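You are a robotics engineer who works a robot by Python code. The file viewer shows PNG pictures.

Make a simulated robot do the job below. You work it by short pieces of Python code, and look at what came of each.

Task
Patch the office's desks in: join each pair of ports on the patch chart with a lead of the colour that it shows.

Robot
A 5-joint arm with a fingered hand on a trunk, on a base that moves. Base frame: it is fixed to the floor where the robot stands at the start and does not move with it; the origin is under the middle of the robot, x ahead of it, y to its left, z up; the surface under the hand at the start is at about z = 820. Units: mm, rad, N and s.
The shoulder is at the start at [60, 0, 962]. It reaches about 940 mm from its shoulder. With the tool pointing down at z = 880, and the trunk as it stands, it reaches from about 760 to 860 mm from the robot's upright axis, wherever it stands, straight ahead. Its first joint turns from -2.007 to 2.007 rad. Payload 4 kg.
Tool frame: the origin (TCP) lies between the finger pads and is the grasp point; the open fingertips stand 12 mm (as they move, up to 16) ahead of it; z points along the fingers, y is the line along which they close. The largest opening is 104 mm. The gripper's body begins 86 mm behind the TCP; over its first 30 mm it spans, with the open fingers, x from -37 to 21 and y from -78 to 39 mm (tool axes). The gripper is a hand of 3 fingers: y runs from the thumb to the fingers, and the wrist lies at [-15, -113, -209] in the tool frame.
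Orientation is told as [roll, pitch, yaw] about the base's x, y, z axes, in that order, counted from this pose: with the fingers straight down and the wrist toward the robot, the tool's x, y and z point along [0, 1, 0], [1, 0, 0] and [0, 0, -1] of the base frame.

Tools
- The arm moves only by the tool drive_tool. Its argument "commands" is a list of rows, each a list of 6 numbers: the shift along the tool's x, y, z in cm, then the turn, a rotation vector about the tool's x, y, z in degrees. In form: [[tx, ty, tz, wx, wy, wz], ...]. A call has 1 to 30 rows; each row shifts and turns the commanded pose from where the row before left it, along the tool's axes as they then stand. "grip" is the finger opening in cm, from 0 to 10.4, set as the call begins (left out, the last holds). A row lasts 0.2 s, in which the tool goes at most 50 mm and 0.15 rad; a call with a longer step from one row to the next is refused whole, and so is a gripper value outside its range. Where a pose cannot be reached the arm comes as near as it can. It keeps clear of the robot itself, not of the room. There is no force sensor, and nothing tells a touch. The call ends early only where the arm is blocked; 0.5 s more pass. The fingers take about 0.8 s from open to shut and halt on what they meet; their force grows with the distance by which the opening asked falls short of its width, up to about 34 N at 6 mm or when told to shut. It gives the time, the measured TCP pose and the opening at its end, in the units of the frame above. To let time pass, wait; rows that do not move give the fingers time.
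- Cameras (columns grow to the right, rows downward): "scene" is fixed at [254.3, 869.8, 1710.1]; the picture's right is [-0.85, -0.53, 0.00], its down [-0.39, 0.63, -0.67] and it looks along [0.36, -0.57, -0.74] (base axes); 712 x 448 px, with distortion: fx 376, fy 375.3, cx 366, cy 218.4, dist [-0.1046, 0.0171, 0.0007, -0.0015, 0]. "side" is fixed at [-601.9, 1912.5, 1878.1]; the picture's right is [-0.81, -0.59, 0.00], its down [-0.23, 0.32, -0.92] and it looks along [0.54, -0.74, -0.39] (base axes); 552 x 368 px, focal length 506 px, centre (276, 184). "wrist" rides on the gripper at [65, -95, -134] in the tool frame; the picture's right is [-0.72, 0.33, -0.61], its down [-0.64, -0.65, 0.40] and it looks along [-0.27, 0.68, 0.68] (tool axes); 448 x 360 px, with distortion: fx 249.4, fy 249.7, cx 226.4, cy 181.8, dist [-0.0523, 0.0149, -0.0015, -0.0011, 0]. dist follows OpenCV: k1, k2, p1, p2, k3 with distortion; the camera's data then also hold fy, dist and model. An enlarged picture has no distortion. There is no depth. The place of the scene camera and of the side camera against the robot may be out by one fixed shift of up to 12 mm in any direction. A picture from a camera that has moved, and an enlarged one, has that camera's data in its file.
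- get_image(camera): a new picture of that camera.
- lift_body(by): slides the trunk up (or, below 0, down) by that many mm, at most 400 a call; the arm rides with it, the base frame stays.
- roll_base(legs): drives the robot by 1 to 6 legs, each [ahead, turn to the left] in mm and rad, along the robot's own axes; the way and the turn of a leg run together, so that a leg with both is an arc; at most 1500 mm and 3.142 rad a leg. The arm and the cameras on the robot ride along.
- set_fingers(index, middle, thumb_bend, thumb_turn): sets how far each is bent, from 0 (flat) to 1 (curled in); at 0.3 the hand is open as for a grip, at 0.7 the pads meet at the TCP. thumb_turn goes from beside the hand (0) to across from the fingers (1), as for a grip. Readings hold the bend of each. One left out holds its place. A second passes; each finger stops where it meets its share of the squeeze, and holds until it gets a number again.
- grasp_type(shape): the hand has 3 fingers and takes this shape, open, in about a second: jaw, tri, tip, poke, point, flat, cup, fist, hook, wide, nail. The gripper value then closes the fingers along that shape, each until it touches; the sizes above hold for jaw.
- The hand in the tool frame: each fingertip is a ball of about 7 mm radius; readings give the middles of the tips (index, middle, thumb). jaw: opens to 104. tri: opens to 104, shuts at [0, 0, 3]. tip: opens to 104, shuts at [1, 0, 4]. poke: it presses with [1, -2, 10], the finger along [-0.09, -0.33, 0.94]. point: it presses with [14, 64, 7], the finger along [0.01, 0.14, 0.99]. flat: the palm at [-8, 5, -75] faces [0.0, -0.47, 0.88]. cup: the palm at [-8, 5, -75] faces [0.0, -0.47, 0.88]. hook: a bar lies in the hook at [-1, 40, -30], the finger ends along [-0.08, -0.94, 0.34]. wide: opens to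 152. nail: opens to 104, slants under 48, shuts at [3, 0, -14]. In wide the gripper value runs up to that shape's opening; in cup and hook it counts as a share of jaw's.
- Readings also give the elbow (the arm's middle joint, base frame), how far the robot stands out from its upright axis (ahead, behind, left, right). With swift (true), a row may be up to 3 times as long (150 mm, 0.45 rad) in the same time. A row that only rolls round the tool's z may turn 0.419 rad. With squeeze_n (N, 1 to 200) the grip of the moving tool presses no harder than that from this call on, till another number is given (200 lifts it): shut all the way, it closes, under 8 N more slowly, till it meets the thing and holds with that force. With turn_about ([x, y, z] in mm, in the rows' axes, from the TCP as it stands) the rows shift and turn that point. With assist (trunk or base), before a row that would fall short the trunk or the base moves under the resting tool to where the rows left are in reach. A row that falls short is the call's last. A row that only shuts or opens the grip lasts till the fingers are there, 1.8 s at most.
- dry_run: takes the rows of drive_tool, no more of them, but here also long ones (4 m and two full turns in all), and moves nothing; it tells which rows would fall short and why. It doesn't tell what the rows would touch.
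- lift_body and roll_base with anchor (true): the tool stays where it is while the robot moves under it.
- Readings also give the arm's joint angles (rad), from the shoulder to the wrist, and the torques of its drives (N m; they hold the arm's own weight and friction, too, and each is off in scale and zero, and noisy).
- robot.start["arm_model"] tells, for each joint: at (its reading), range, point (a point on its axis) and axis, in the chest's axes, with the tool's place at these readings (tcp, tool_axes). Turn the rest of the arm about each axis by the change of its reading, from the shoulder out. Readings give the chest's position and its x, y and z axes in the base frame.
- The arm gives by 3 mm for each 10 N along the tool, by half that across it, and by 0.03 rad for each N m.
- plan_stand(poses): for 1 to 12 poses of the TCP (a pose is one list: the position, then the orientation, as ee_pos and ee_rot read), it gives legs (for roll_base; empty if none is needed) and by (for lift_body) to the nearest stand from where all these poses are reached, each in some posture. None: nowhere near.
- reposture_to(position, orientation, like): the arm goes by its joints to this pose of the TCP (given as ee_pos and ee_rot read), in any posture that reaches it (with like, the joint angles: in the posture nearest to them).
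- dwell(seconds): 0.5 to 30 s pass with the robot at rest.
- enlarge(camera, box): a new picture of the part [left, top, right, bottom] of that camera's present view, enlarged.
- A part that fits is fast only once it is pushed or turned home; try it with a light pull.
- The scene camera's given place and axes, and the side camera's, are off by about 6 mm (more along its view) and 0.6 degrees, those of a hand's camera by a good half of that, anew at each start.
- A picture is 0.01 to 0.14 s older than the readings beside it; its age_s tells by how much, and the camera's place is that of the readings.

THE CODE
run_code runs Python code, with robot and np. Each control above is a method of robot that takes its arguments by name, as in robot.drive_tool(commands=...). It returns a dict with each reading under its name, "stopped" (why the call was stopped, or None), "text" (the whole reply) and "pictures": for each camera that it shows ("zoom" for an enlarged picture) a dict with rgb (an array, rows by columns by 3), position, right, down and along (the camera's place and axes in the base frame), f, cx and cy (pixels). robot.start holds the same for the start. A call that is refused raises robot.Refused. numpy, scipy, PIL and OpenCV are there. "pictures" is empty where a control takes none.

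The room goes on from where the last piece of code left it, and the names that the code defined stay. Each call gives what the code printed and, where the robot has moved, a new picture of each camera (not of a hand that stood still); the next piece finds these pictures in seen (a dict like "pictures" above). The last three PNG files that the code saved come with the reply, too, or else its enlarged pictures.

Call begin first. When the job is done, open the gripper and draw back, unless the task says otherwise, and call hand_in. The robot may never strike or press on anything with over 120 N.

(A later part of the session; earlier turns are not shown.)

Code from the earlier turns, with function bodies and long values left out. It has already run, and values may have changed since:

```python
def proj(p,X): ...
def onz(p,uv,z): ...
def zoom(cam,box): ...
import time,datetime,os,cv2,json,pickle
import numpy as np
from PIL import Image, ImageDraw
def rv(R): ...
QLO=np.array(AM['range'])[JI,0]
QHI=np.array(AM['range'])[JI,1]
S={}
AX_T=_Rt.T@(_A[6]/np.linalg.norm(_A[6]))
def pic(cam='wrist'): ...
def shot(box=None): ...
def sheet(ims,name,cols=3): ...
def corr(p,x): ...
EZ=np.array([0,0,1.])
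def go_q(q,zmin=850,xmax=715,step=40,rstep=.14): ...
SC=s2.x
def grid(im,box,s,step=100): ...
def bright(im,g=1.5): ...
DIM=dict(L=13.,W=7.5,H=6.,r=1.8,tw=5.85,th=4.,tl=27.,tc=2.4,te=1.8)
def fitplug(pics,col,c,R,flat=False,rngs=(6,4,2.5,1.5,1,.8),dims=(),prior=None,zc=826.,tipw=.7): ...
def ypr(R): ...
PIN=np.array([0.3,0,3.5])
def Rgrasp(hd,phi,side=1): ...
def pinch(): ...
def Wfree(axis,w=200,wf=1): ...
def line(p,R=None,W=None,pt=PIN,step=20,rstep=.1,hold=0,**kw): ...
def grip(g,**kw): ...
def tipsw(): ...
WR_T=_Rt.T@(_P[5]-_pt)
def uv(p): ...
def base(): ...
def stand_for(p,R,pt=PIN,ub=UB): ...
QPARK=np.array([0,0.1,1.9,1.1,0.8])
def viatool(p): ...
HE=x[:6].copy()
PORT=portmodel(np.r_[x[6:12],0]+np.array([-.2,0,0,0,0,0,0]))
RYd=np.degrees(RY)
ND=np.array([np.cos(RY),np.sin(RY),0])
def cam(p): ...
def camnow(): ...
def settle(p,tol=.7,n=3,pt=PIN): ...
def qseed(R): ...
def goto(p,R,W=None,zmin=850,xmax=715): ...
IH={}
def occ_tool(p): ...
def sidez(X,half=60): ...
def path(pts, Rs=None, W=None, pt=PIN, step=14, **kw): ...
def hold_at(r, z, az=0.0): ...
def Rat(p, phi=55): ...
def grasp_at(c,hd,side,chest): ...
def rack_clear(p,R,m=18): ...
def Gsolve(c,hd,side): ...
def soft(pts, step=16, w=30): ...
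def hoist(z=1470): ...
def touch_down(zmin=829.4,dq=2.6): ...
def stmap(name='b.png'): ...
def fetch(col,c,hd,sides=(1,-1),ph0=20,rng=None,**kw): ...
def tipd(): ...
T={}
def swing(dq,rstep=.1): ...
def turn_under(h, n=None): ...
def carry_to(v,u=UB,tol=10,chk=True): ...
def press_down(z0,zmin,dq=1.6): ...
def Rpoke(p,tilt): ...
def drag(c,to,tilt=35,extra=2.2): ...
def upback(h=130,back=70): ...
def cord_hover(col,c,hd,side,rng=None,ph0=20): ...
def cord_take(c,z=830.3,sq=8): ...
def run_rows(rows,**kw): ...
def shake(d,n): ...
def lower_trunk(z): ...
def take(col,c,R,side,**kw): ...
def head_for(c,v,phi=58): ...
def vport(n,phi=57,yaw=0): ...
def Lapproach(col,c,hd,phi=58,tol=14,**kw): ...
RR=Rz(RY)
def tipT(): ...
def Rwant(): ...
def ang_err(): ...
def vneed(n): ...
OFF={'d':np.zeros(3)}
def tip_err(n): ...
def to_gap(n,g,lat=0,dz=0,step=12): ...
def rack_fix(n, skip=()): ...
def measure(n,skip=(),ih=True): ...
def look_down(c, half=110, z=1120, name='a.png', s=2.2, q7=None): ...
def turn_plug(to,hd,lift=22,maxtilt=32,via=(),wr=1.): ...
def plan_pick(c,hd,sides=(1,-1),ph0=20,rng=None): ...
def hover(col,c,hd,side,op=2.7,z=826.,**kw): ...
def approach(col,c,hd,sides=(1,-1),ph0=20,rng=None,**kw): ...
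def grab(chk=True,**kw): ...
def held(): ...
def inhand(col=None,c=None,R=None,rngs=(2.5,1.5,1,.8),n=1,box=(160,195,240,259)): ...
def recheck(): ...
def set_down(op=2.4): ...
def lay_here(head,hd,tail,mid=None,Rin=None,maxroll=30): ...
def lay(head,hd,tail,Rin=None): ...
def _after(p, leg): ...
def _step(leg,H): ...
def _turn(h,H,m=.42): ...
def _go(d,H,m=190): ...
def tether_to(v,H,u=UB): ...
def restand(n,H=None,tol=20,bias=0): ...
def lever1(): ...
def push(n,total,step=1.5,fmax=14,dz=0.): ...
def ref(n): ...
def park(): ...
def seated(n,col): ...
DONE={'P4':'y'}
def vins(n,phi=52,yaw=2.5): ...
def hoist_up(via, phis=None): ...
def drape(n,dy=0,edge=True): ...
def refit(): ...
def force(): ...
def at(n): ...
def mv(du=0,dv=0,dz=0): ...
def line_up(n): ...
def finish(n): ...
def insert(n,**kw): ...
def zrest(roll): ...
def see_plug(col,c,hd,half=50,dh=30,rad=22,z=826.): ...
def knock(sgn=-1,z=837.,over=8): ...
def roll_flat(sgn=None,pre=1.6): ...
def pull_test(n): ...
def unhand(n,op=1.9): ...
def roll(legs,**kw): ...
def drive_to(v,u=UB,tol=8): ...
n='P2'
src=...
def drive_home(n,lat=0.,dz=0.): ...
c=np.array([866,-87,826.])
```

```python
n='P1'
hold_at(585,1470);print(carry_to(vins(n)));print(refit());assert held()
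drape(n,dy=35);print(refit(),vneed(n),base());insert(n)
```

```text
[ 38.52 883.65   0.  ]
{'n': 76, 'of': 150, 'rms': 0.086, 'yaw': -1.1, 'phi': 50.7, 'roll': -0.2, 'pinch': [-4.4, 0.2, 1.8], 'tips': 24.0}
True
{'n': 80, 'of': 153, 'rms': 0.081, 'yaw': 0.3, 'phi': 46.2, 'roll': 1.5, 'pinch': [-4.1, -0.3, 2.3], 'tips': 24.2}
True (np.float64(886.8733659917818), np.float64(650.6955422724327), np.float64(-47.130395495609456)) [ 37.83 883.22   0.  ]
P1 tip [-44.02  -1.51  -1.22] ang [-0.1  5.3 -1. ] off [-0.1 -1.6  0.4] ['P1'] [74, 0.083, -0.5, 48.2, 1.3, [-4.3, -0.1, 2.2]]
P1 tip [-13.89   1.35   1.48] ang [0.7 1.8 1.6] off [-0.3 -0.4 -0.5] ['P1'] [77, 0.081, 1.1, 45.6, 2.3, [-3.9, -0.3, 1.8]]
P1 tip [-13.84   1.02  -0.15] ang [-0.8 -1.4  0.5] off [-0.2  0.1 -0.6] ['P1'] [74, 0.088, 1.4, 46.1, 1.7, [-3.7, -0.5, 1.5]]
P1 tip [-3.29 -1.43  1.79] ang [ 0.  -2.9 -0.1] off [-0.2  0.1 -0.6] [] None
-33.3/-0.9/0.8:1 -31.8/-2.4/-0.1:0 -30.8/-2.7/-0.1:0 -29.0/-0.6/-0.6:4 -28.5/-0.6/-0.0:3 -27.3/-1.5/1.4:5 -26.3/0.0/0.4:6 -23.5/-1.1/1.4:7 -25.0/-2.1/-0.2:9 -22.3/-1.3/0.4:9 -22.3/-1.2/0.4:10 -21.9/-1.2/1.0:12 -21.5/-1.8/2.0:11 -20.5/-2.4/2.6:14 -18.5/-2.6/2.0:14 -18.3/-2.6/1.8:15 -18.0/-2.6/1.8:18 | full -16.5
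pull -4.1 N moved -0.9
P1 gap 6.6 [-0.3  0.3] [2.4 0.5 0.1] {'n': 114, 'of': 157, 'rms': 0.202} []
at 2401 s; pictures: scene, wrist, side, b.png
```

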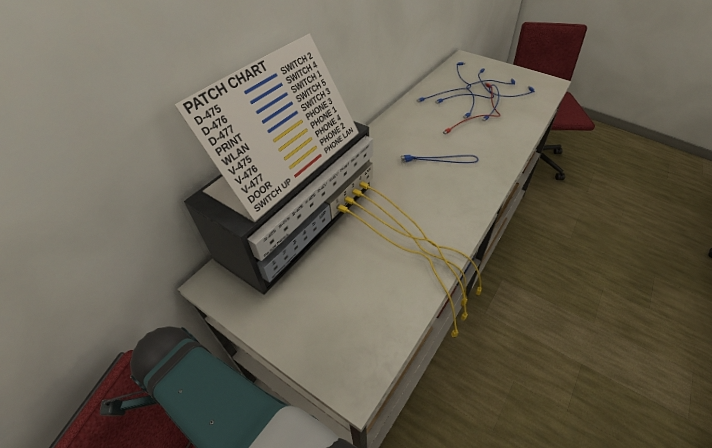

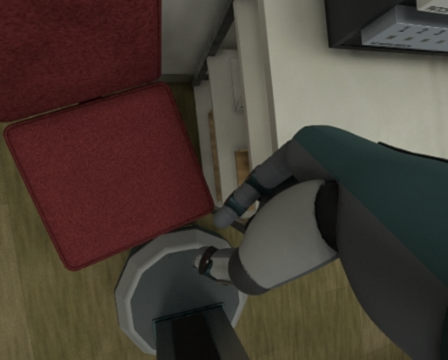

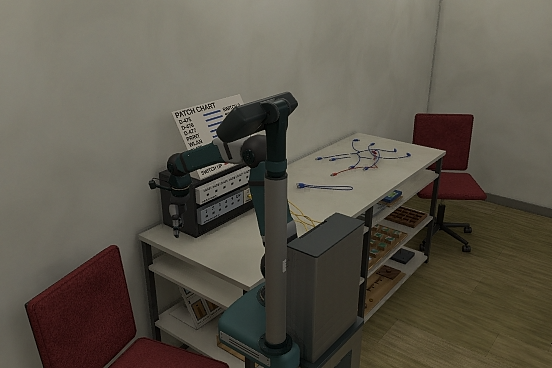

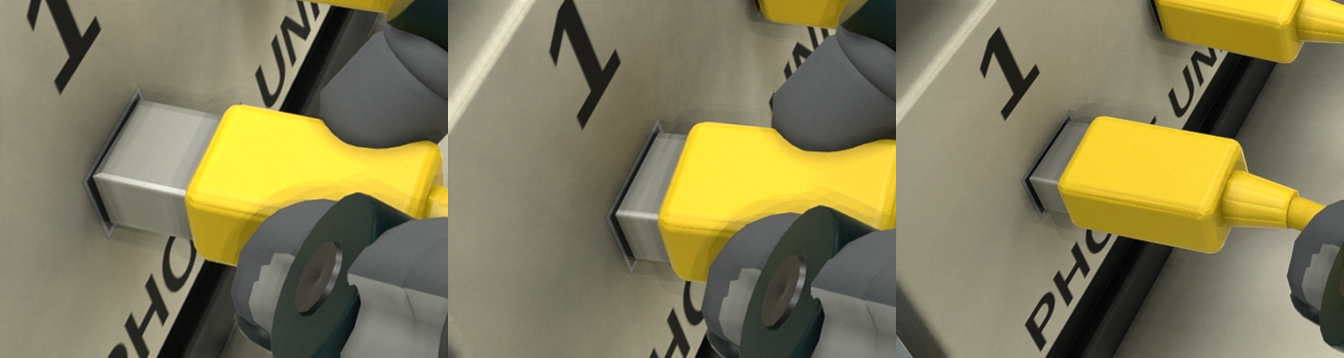

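```python
src='''
GAP={}
def seated(n,col):
    d,_,sn=rack_fix(n,skip=(n,)+tuple(DONE));d=np.zeros(3) if d is None else d
    u=proj(camnow(),PORT[n]-ND*14);z=shot([u[0]-42,u[1]-34,u[0]+42,u[1]+34]);p=corr(viatool(z),HE);out=[]
    pr=lambda c1,R1:np.r_[(RR.T@(c1-PORT[n]-d))[1:]*3,rv(R1@RR.T)*25]
    for g in (.5,5.):
        c,R,inf=fitplug([p],col,PORT[n]+d-ND*(12.7+g),RR,rngs=(3,2,1.6,1.55),prior=pr);out.append((inf['n']*np.exp(-inf['rms']*3),c,R,inf))
    _,c,R,inf=max(out,key=lambda o:o[0])
    e=RR.T@(c-PORT[n]-d);GAP[n]=float(-e[0]-DIM['L']);print(n,'gap',round(GAP[n],1),np.round(e[1:],1),ypr(RR.T@R),inf,sn)
    return bright(p['rgb'],1.8)
def midw(): return tipsw()[[0,2]].mean(0)
def atm(n): return RR.T@(midw()-PORT[n]-OFF['d'])
def to_port(n,phi=50,op=1.9):
    R=Rgrasp(RYd,phi);W=Wfree(R[:,1],300,10)
    if abs(S['r']['opening']-op*10)>3: grip(op)
    p=PORT[n]-ND*65+EZ*30
    if np.linalg.norm(pinch()-p)>40:
        goto(p-ND*70+EZ*60,R,W,xmax=725);line(p,R,W)
    return W
def shove(n,gap,fmax=20):
    # fingertips behind the plug's body, push it home
    W=to_port(n);R=S['R'].copy();off=lambda:S['R'].T@(midw()-S['p'])
    p=PORT[n]+OFF['d']-ND*(gap+12.7+21.5)
    line(p+EZ*16,R,W,pt=off(),step=10);line(p+EZ*.5,R,W,pt=off(),step=5);settle(p+EZ*.5,tol=1.,n=2,pt=off())
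    grip(.55,squeeze_n=30);L=[];hi=0;i1=bright(shot([160,205,240,269])['rgb'],1.8)
    for k in range(22):
        a=atm(n);f=force();L.append('%.1f/%.1f/%.1f:%.0f'%(*a,f));hi=hi+1 if (f>11 and a[0]>-32.6) else 0
        if f>fmax or hi>=2 or a[0]>-27: break
        mv(1.4,float(np.clip(-a[1],-1,1))*.35,float(np.clip(-a[2],-1,1))*.35)
    print(' '.join(L),tipd());i2=bright(shot([160,205,240,269])['rgb'],1.8)
    unhand(n);im=seated(n,DONE.get(n) or IH['col']);sheet([i1,i2,im],'b.png')
'''
open('lib13.py','a').write(src);exec(src)
shove('P1',6.6)
```

```text
-42.2/1.4/3.8:1 -41.7/1.7/2.1:3 -39.2/0.1/2.0:4 -36.9/-0.8/-0.2:3 -35.4/-0.1/-0.9:5 -35.3/-0.1/-0.5:5 -36.3/0.3/0.0:8 -34.6/0.1/-0.4:11 -34.1/-0.6/-0.2:13 -33.8/-3.2/0.2:16 -33.8/-3.2/0.3:15 -30.1/-1.4/1.1:13 -29.6/-1.7/1.1:16 19.8
P1 gap 0.3 [ 0.2 -0. ] [-0.1 -1.   0.2] {'n': 115, 'of': 158, 'rms': 0.257} []
at 2426 s; pictures: scene, wrist, side, b.png
```

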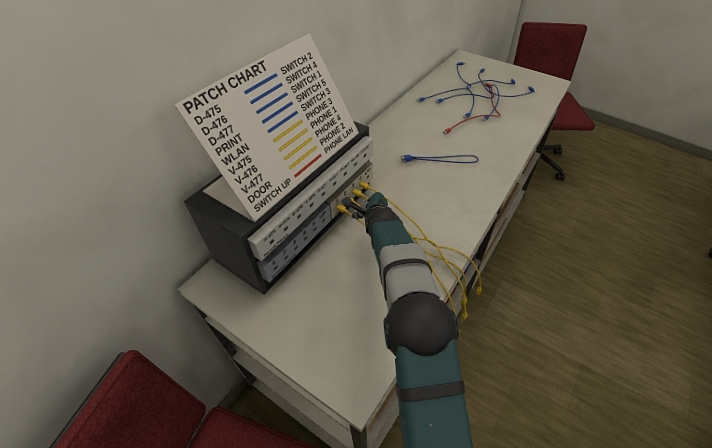

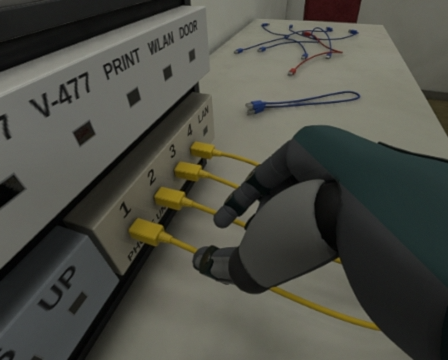

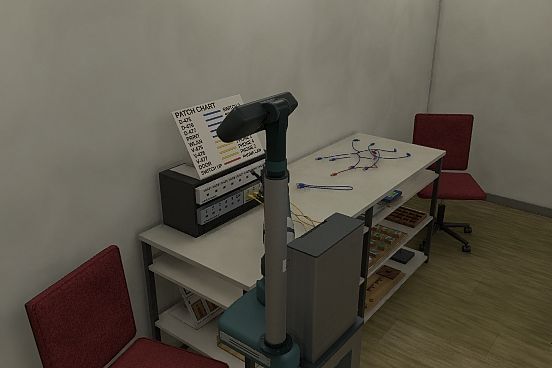

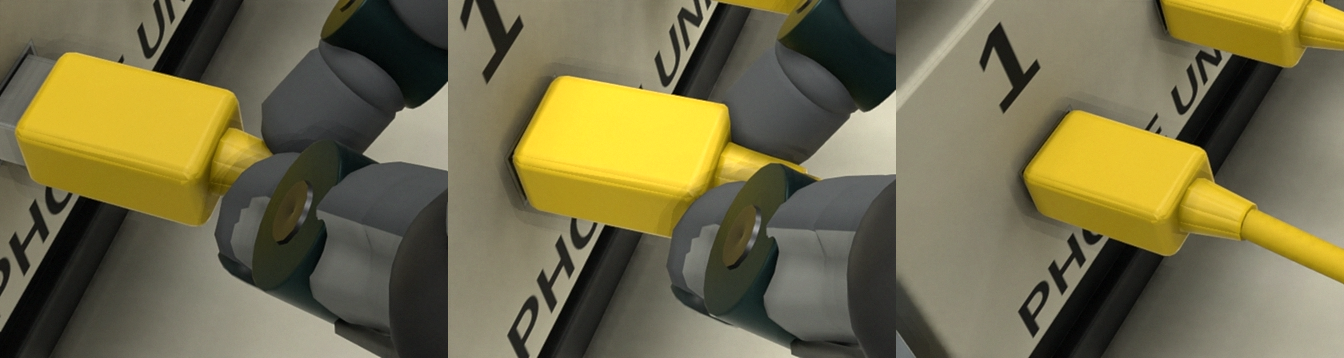

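```python
src='''
def finish(n):
    unhand(n);DONE[n]=IH['col'];im=seated(n,IH['col']);sheet([T['im_c'],T['im_d'],im],'b.png')
    if 1.5<GAP[n]<10: shove(n,GAP[n])
    if GAP[n]>1.5: DONE.pop(n);print('NOT SEATED');return False
    park();return True
def insert(n,**kw):
    line_up(n);a=ang_err();assert abs(a[0])<6 and abs(a[2])<6 and abs(a[1])<22,a
    ok=drive_home(n,**kw);po=IH['R'].T@(PIN-IH['c'])
    if ok: pull_test(n)
    if held() and at(n)[0]>-(DIM['L']-po[0])-6: return finish(n)
    print('NOT IN');return False
def drive_home(n,lat=0.,dz=0.):
    L=[];lg=lambda:L.append('%.1f/%.1f/%.1f:%.0f'%(*at(n),force()))
    po=IH['R'].T@(PIN-IH['c']);full=-(DIM['L']-po[0]);mouth=full-13.3
    to_gap(n,3,lat,dz,step=4);measure(n,tuple(DONE)+(n,),ih=False);to_gap(n,2,lat,dz);lg()
    for k in range(8):
        mv(1.3);lg()
        if force()>4 or at(n)[0]>mouth+4: break
    T['im_c']=bright(shot([160,205,230,261])['rgb'],1.8)
    h=po[2]-at(n)[2];m=int(np.ceil(abs(h)/1.2)) if abs(h)>.8 else 0
    for k in range(m): mv(.9 if force()<5 else 0,0,h/m);lg()
    wig=[(0,1.),(0,-2.),(0,1.),(1.2,0),(-2.4,0),(1.2,0)];hi=0
    for k in range(30):
        u=at(n)[0];f=force();hi=hi+1 if (f>11 and u>full-.6) else 0
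        if not held(): break
        if u<mouth+3.5 and f>7:
            if not wig: break
            a,b=wig.pop(0);mv(0,a,b)
        elif f>16 or hi>=3 or u>full+3.5: break
        else: mv(1.4,float(np.clip(-atm(n)[1],-1,1))*.3*(u>mouth+3.5),float(np.clip(po[2]-at(n)[2],-.5,.5))*.6)
        lg()
    print(' '.join(L),'| full',round(full,1));T['im_d']=bright(shot([160,205,230,261])['rgb'],1.8);sheet([T['im_c'],T['im_d']],'b.png')
    return at(n)[0]>full-1.5 and held()
'''
open('lib13.py','a').write(src);exec(src)
park();stmap('b.png')
Lapproach('r',(675,-388),80,phi=58,dh=30,rad=28);print(base())
```

```text
plug [ 670.58 -400.93  826.68] [75.   0.1  2.4] {'n': 119, 'of': 153, 'rms': 0.086, 'score': 0.67, 'onside': False, 'q': 0.026, 'roll': 2.4} phi 87.5 yawerr 0.1
plug [ 669.75 -400.32  826.93] [75.3 -0.6  2.2] {'n': 154, 'of': 155, 'rms': 0.122, 'score': 0.94, 'onside': False, 'q': 0.015, 'roll': 2.2} phi 56.6 yawerr -0.0
[  41.79 -840.89   -0.  ]
at 2485 s; pictures: scene, wrist, side, b.png, a.png
```

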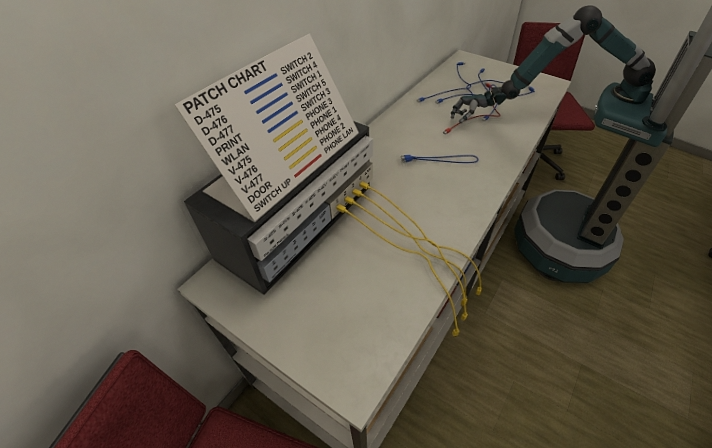

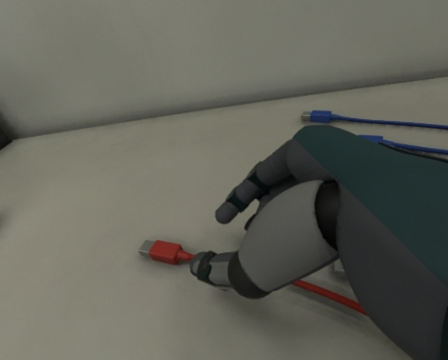

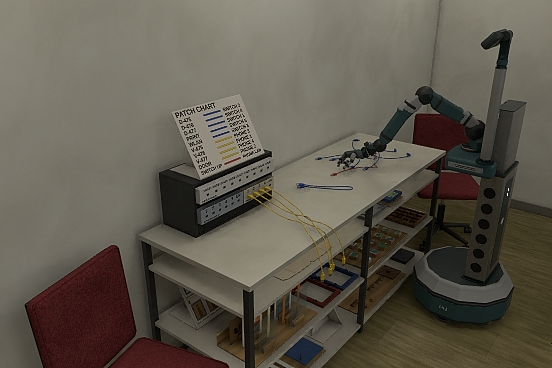

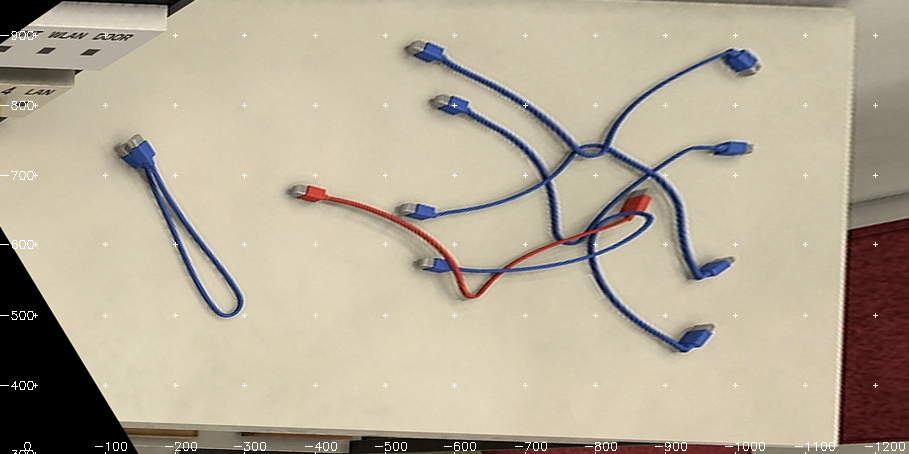

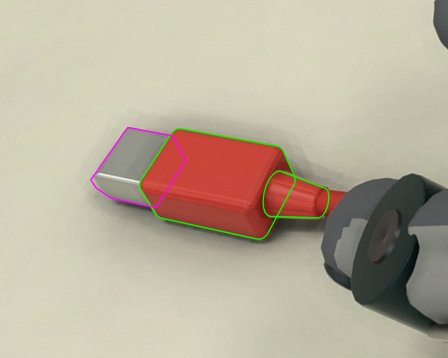

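```python
Tred=dict(T);park()
p=look_down([650,-800],half=150,z=1100,name='a.png',s=2.6)
Image.fromarray(bright(pic()['rgb'])).resize((896,720),Image.LANCZOS).save('b.png')
Image.fromarray(sidez([650,-800,830],40)).save('c.png')
```

```text
at 2491 s; pictures: scene, wrist, side, a.png, b.png, c.png
```

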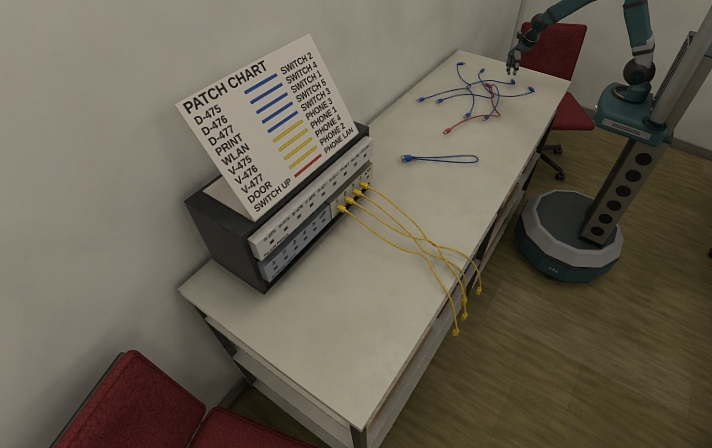

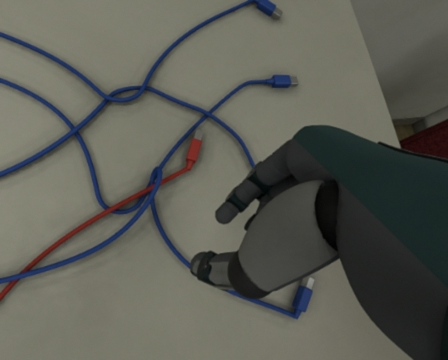

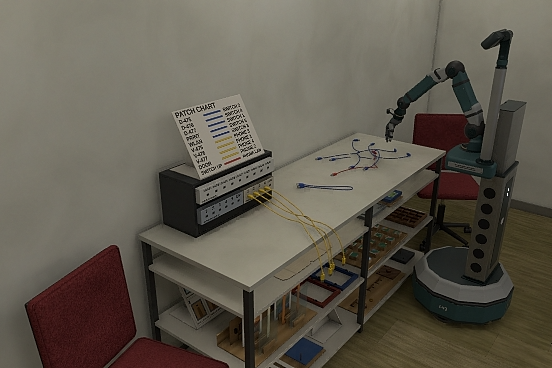

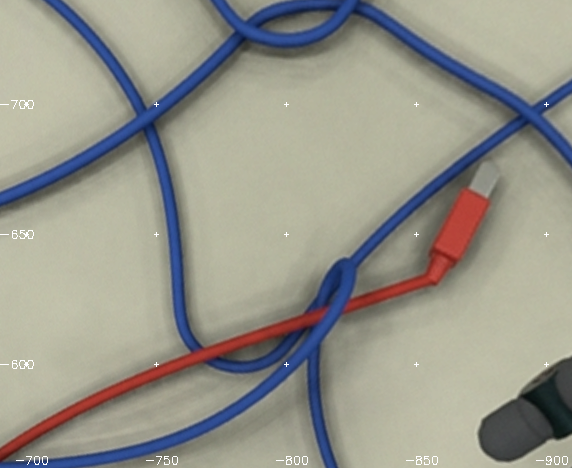

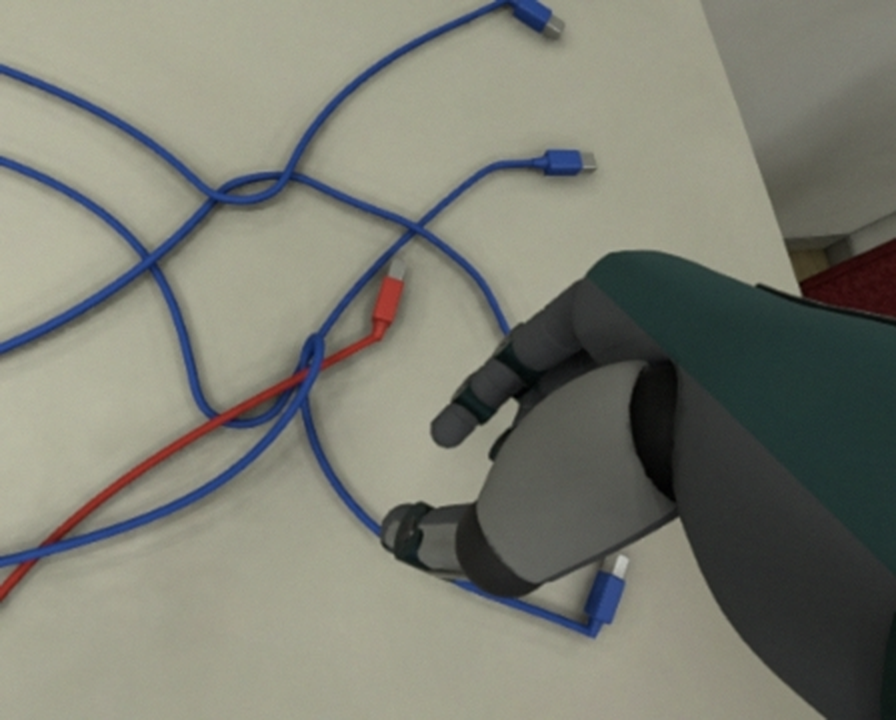

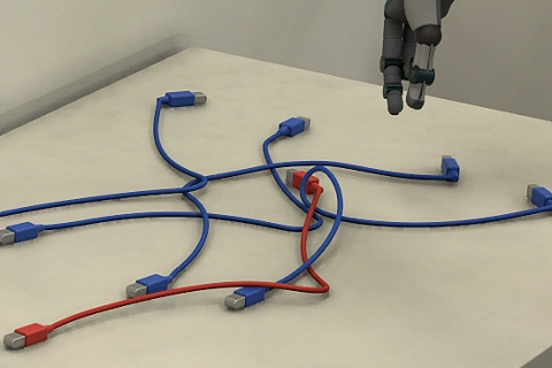

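```python
park();Lapproach('r',(669.8,-400.3),75.3,phi=57,dh=10,rad=10);assert not T['inf']['onside']
grab(op=2.7,back=2.8,sq=23)
ims=[]
def via(pts,phis,step=14):
    pts=[np.array(p,float) for p in pts];path(pts,[Rat(p,f) for p,f in zip(pts,phis)],Wfree(EZ,60,10),step=step)
via([[650,-410,900],[480,-420,905]],[60,62]);ims.append(sidez([600,-700,830],45))
via([[465,-250,915]],[62]);ims.append(sidez([600,-700,830],45))
via([[455,-215,1020]],[85]);ims.append(sidez([560,-600,860],55))
sheet(ims,'b.png',2);print(refit())
```

```text
plug [ 669.77 -400.3   826.85] [75.  -0.1  2.2] {'n': 148, 'of': 154, 'rms': 0.118, 'score': 0.91, 'onside': False, 'q': 0.017, 'roll': 2.2} phi 57.4 yawerr -0.0
touch [827.5, 1.8] phi 56.9 tips 25.8
{'n': 75, 'of': 148, 'rms': 0.078, 'yaw': 3.0, 'phi': 57.5, 'roll': 0.9, 'pinch': [-2.3, -0.4, 2.9], 'tips': 25.4}
{'n': 75, 'of': 152, 'rms': 0.108, 'yaw': 3.2, 'phi': 56.0, 'roll': 2.2, 'pinch': [-1.9, -0.5, 2.7], 'tips': 25.4}
True
at 2516 s; pictures: scene, wrist, side, a.png, b.png
```

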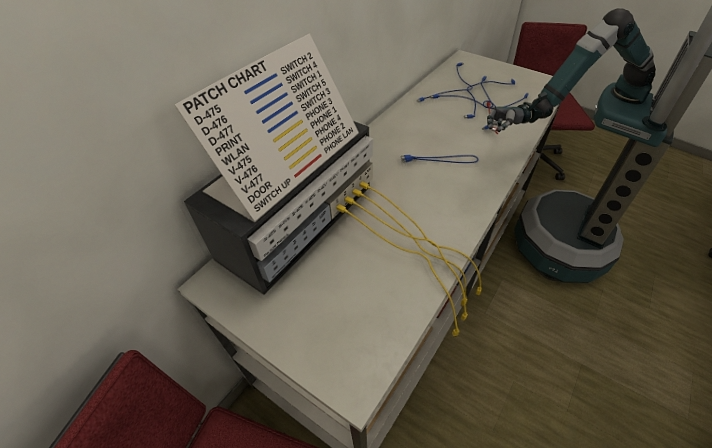

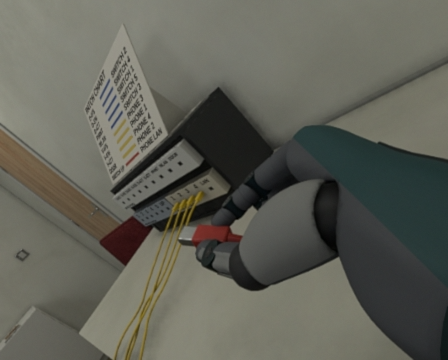

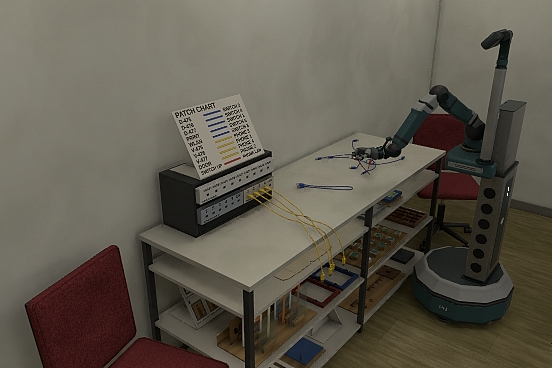

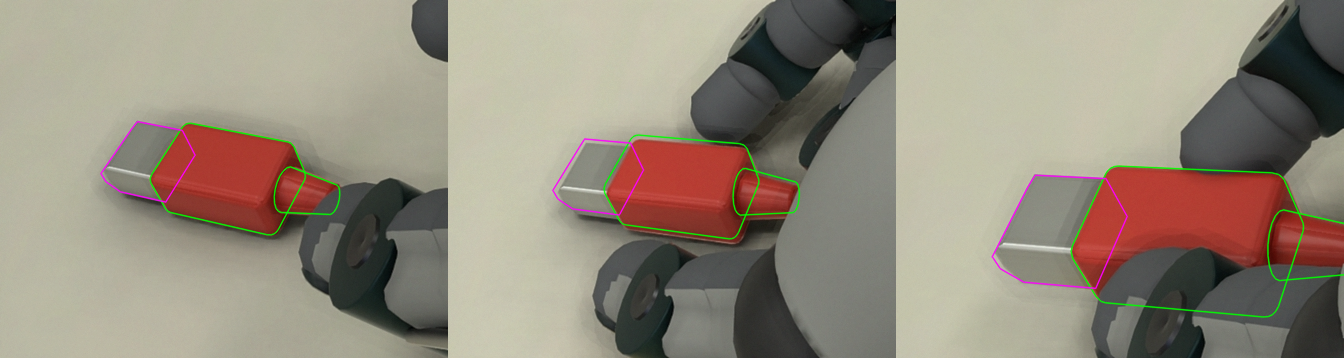

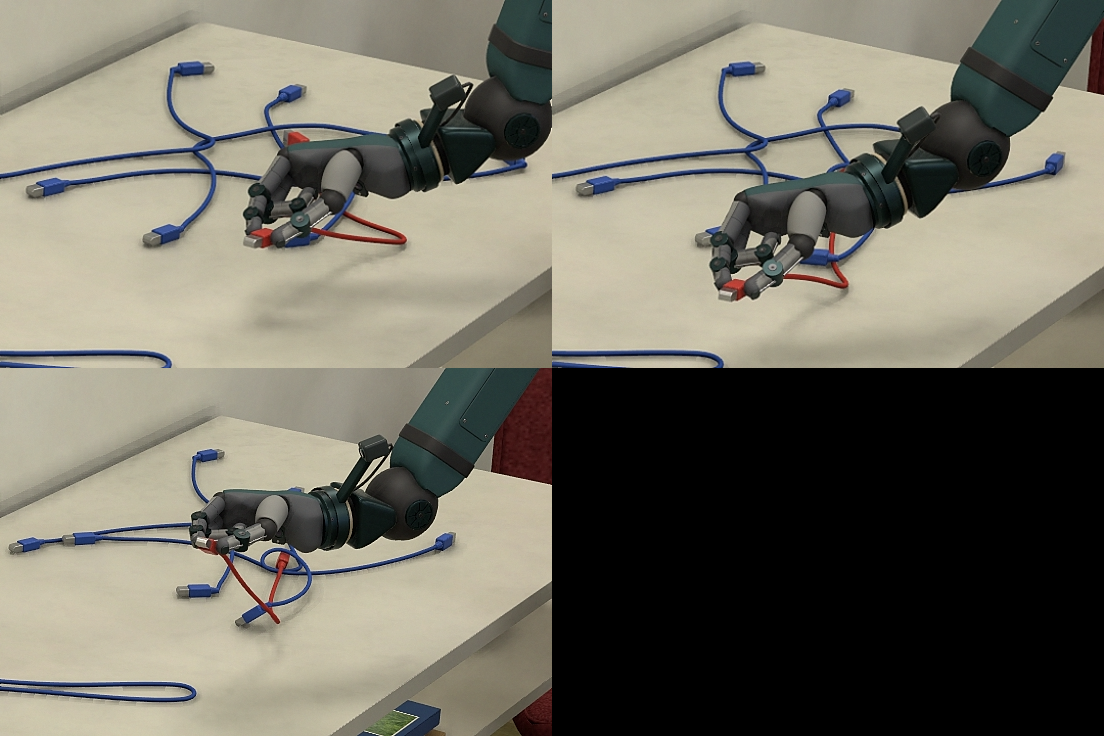

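```python
ims=[]
via([[560,-170,990]],[80]);ims.append(sidez([560,-600,860],55))
via([[560,-150,1120]],[100]);ims.append(sidez([560,-550,900],60))
ims.append(bright(zoom('scene',[420,60,560,160])['rgb']))
sheet(ims,'b.png',2);print(refit())
```

```text
{'n': 76, 'of': 151, 'rms': 0.115, 'yaw': 4.1, 'phi': 57.0, 'roll': 1.3, 'pinch': [-1.6, -0.5, 2.5], 'tips': 25.4}
True
at 2523 s; pictures: scene, wrist, side, b.png
```

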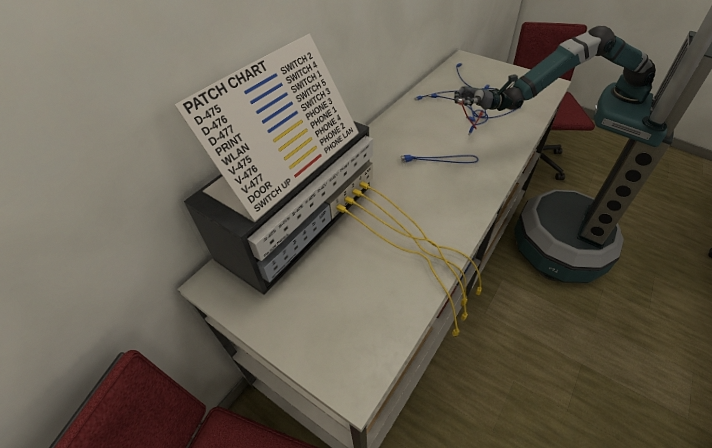

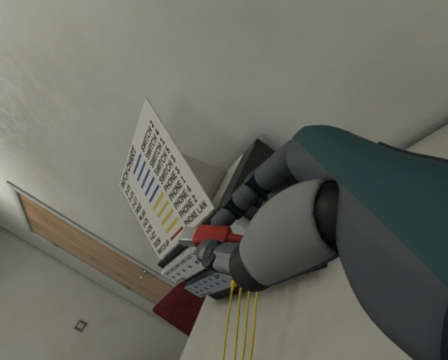

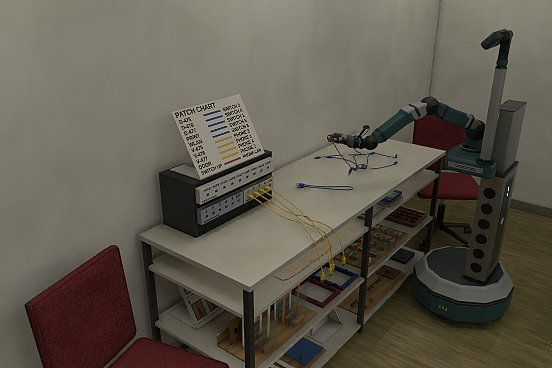

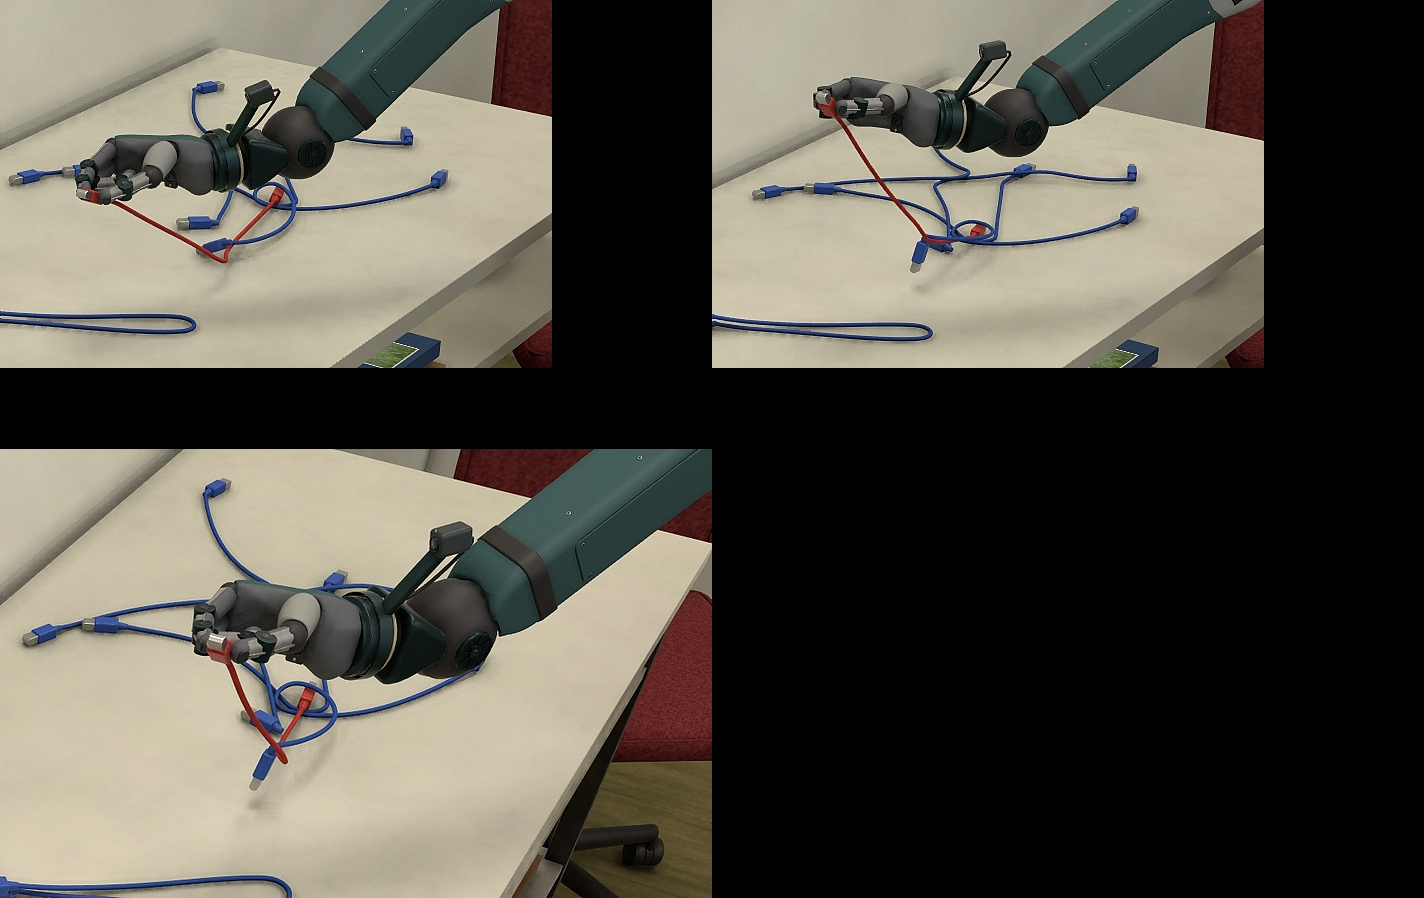

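```python
ims=[]
via([[570,-260,1230]],[112]);ims.append(sidez([560,-550,930],60))
via([[580,-380,1330]],[118],step=10);ims.append(sidez([560,-550,930],60))
ims.append(bright(zoom('scene',[420,60,560,160])['rgb']))
sheet(ims,'b.png',2);print(refit())
```

```text
{'n': 75, 'of': 152, 'rms': 0.097, 'yaw': 2.2, 'phi': 54.9, 'roll': 2.9, 'pinch': [-2.2, -0.4, 2.7], 'tips': 25.4}
True
at 2531 s; pictures: scene, wrist, side, b.png
```

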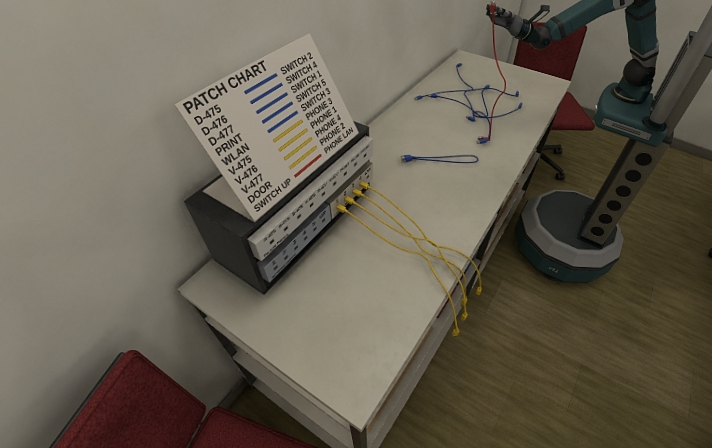

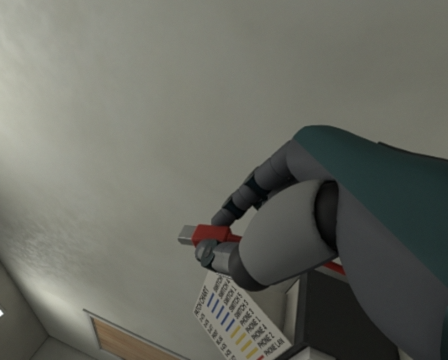

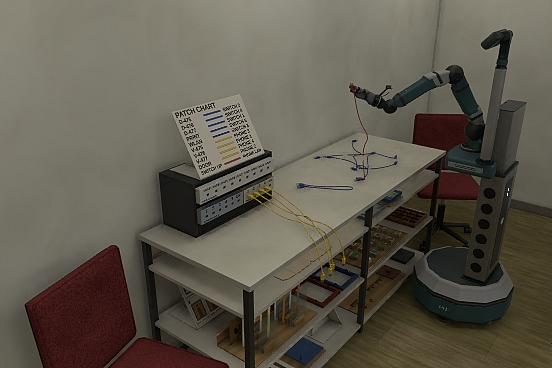

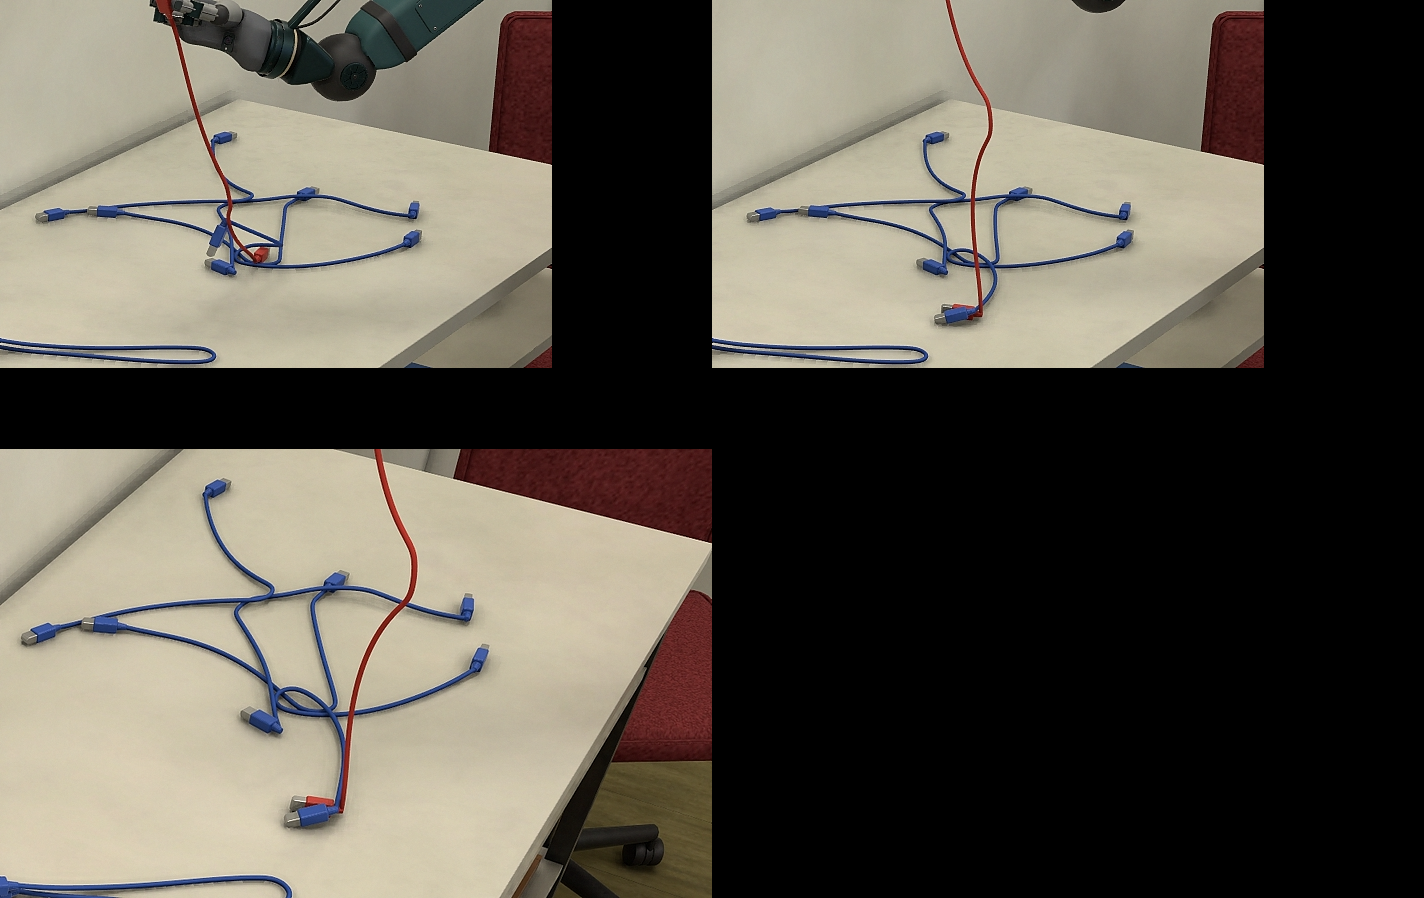

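```python
hoist(1480);print(refit())
sheet([sidez([560,-450,930],60),bright(zoom('scene',[420,60,560,160])['rgb'])],'b.png',2)
```

```text
{'n': 79, 'of': 148, 'rms': 0.094, 'yaw': 1.9, 'phi': 56.6, 'roll': 0.5, 'pinch': [-2.6, -0.6, 2.2], 'tips': 25.6}
True
at 2535 s; pictures: scene, wrist, side, b.png
```

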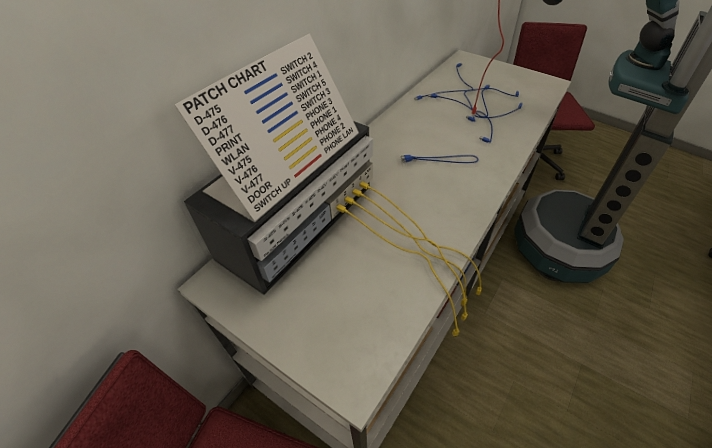

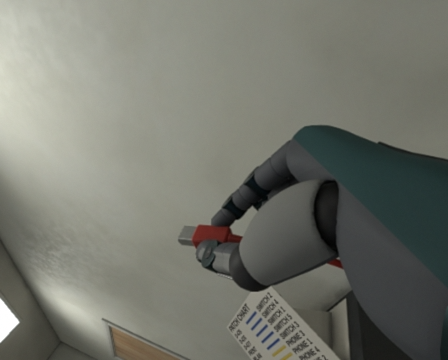

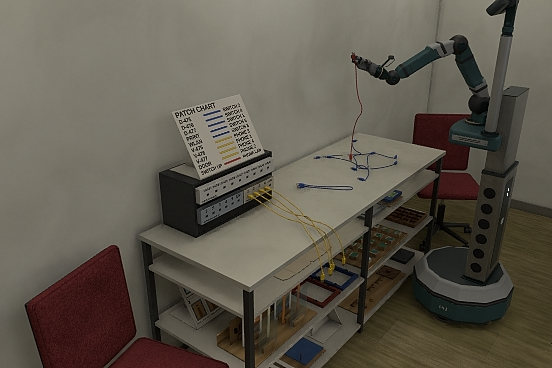

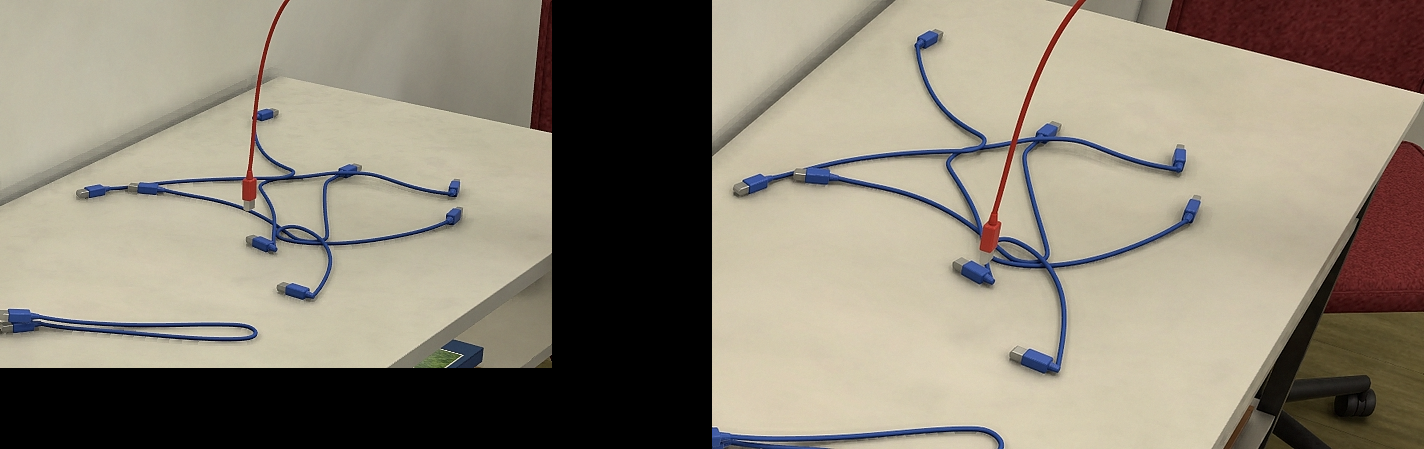

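```python
n='UP'
hold_at(585,1480);print(carry_to(vins(n)));print(refit());assert held()
drape(n,dy=30);print(refit(),vneed(n),base());print(insert(n));print({k:v for k,v in S['r'].items() if 'stand' in k or 'out' in k})
```

```text
[ 40.8 951.9  -0. ]
{'n': 78, 'of': 153, 'rms': 0.108, 'yaw': 1.2, 'phi': 49.4, 'roll': 0.6, 'pinch': [-2.6, 0.1, 2.7], 'tips': 24.5}
True
{'n': 78, 'of': 152, 'rms': 0.077, 'yaw': -0.1, 'phi': 43.2, 'roll': 0.3, 'pinch': [-2.8, 0.2, 2.5], 'tips': 23.7}
True (np.float64(970.2743056187462), np.float64(671.7750205180855), np.float64(-47.806133780862474)) [ 40.08 949.77  -0.  ]
UP tip [-44.35   0.63   0.5 ] ang [ 0.5  1.8 -0.6] off [-0.2 -0.2 -0.6] ['UP'] [77, 0.065, -0.7, 43.1, 0.4, [-2.8, 0.2, 2.3]]
UP tip [-16.91  -0.26   1.91] ang [-0.4  1.3 -0.3] off [-0.7 -1.2 -1.1] ['UP'] [78, 0.103, -0.9, 44.3, 0.2, [-2.6, -0.1, 1.8]]
UP tip [-13.56  -1.36  -2.88] ang [-0.   3.9  0.6] off [ 0.1  0.5 -0.1] ['UP'] [77, 0.111, -0.1, 46.3, 0.4, [-2.0, -0.2, 1.9]]
UP tip [-4.37  0.44 -0.25] ang [0.  1.8 0.3] off [ 0.1  0.5 -0.1] [] None
-29.2/-1.1/-0.1:1 -27.4/-1.8/0.6:0 -26.9/-2.2/1.0:3 -25.7/-1.4/1.3:3 -25.1/-1.2/1.9:3 -24.1/-1.6/1.0:5 -23.1/-1.6/1.8:5 -21.0/-0.3/2.3:7 -21.0/-0.3/2.4:7 -20.6/-0.5/2.1:9 -19.5/-1.6/1.3:10 -19.2/-1.7/1.5:11 -17.4/-1.9/2.6:13 -17.5/-0.2/2.6:16 | full -14.5
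UP gap 1.6 [ 0.9 -0.4] [-0.1 -0.8  0.3] {'n': 116, 'of': 159, 'rms': 0.246} []
-36.4/-0.4/-0.5:-0 -36.5/0.4/-0.6:4 -35.2/0.4/-0.9:4 -35.0/0.5/-1.2:4 -32.1/0.6/0.2:6 -31.7/0.8/-0.1:9 -32.8/0.5/1.3:10 -29.6/-2.1/0.4:11 -29.4/-2.7/0.6:13 -30.5/-1.9/0.8:16 18.4
UP gap -0.2 [ 0.6 -0.3] [ 0.6 -0.4  0.3] {'n': 116, 'of': 159, 'rms': 0.268} []
True
{"joints allow a turn about the tool's z of": [0.0, 0.0], 'stands out': [541.0, 286.0, 326.0, 326.0]}
at 2654 s; pictures: scene, wrist, side, b.png
```

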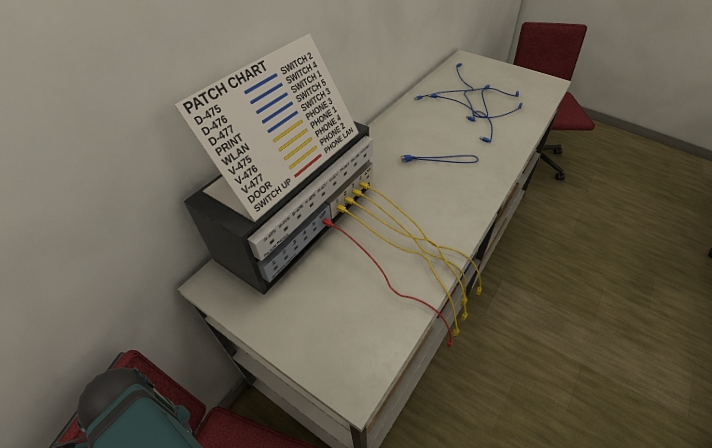

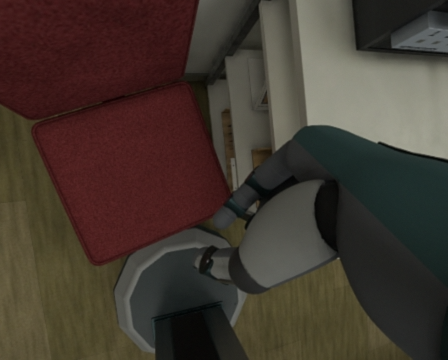

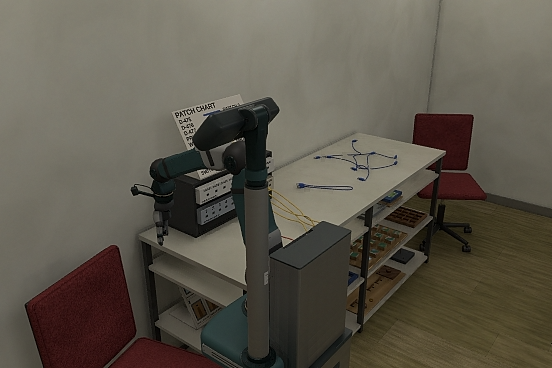

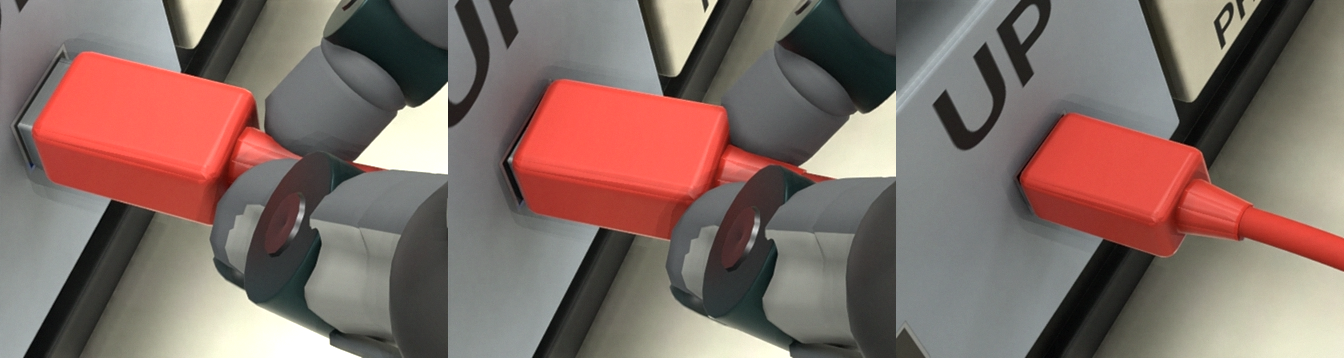

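```python
p=corr(pic('scene'),SC)
for u in ((711,245),(711,300),(711,447),(600,447),(711,200)): print(u,np.round(uv(onz(p,np.array(u,float),0))))
print('AX_T',AX_T,'WR_T',WR_T,'QLO',QLO,'QHI',QHI)
drive_to(150,u=-60,tol=30)
ims=[]
for q1 in (1.9,-1.9):
    q=QPARK.copy();q[0]=q1;q[1]=-.1;q[2]=1.7;q[3]=1.0;go_q(q,zmin=900);pp=cam(shot());ims.append(bright(pp['rgb']))
    box=(-1300,500,-1200,1500)
    X,Y=np.meshgrid(np.arange(box[1],box[0],-3.),np.arange(box[3],box[2],-3.),indexing='ij');P=np.stack([X,Y,0*X],-1)
    Uv=proj(pp,P.reshape(-1,3)).reshape(*X.shape,2).astype(np.float32);zc=((P-pp['position'])@pp['along']);Uv[(zc<.6*np.linalg.norm(P-pp['position'],axis=-1))]=-9
    ims.append(grid(cv2.remap(bright(pp['rgb']),Uv[...,0],Uv[...,1],cv2.INTER_LINEAR),box,1/3,300))
sheet(ims[1::2],'a.png',1);sheet(ims[0::2],'b.png',2);go_q(QPARK,zmin=900);print(base())
```

```text
(711, 245) [ -791. -1403.]
(711, 300) [-803. -949.]
(711, 447) [-849. -124.]
(600, 447) [-414.  127.]
(711, 200) [ -786. -1880.]
AX_T [0.  0.6 0.8] WR_T [ -15.09 -113.41 -209.22] QLO [-1.95 -0.25  0.52 -2.01 -3.  ] QHI [1.95 2.71 2.57 2.01 3.  ]
Traceback (most recent call last):
  File "code133", line 7, in <module>
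    q=QPARK.copy();q[0]=q1;q[1]=-.1;q[2]=1.7;q[3]=1.0;go_q(q,zmin=900);pp=cam(shot());ims.append(bright(pp['rgb']))
                                                      ~~~~^^^^^^^^^^^^
  File "code11", line 5, in go_q
    return movej(q,step=step,rstep=rstep)
RuntimeError: STOP None ["out of reach, approached as far as the arm can: row 15 (row 15: the arm would meet the robot's body; short by 22.0 mm and 0.052 rad)"]
at 2686 s; pictures: scene, wrist, side
```

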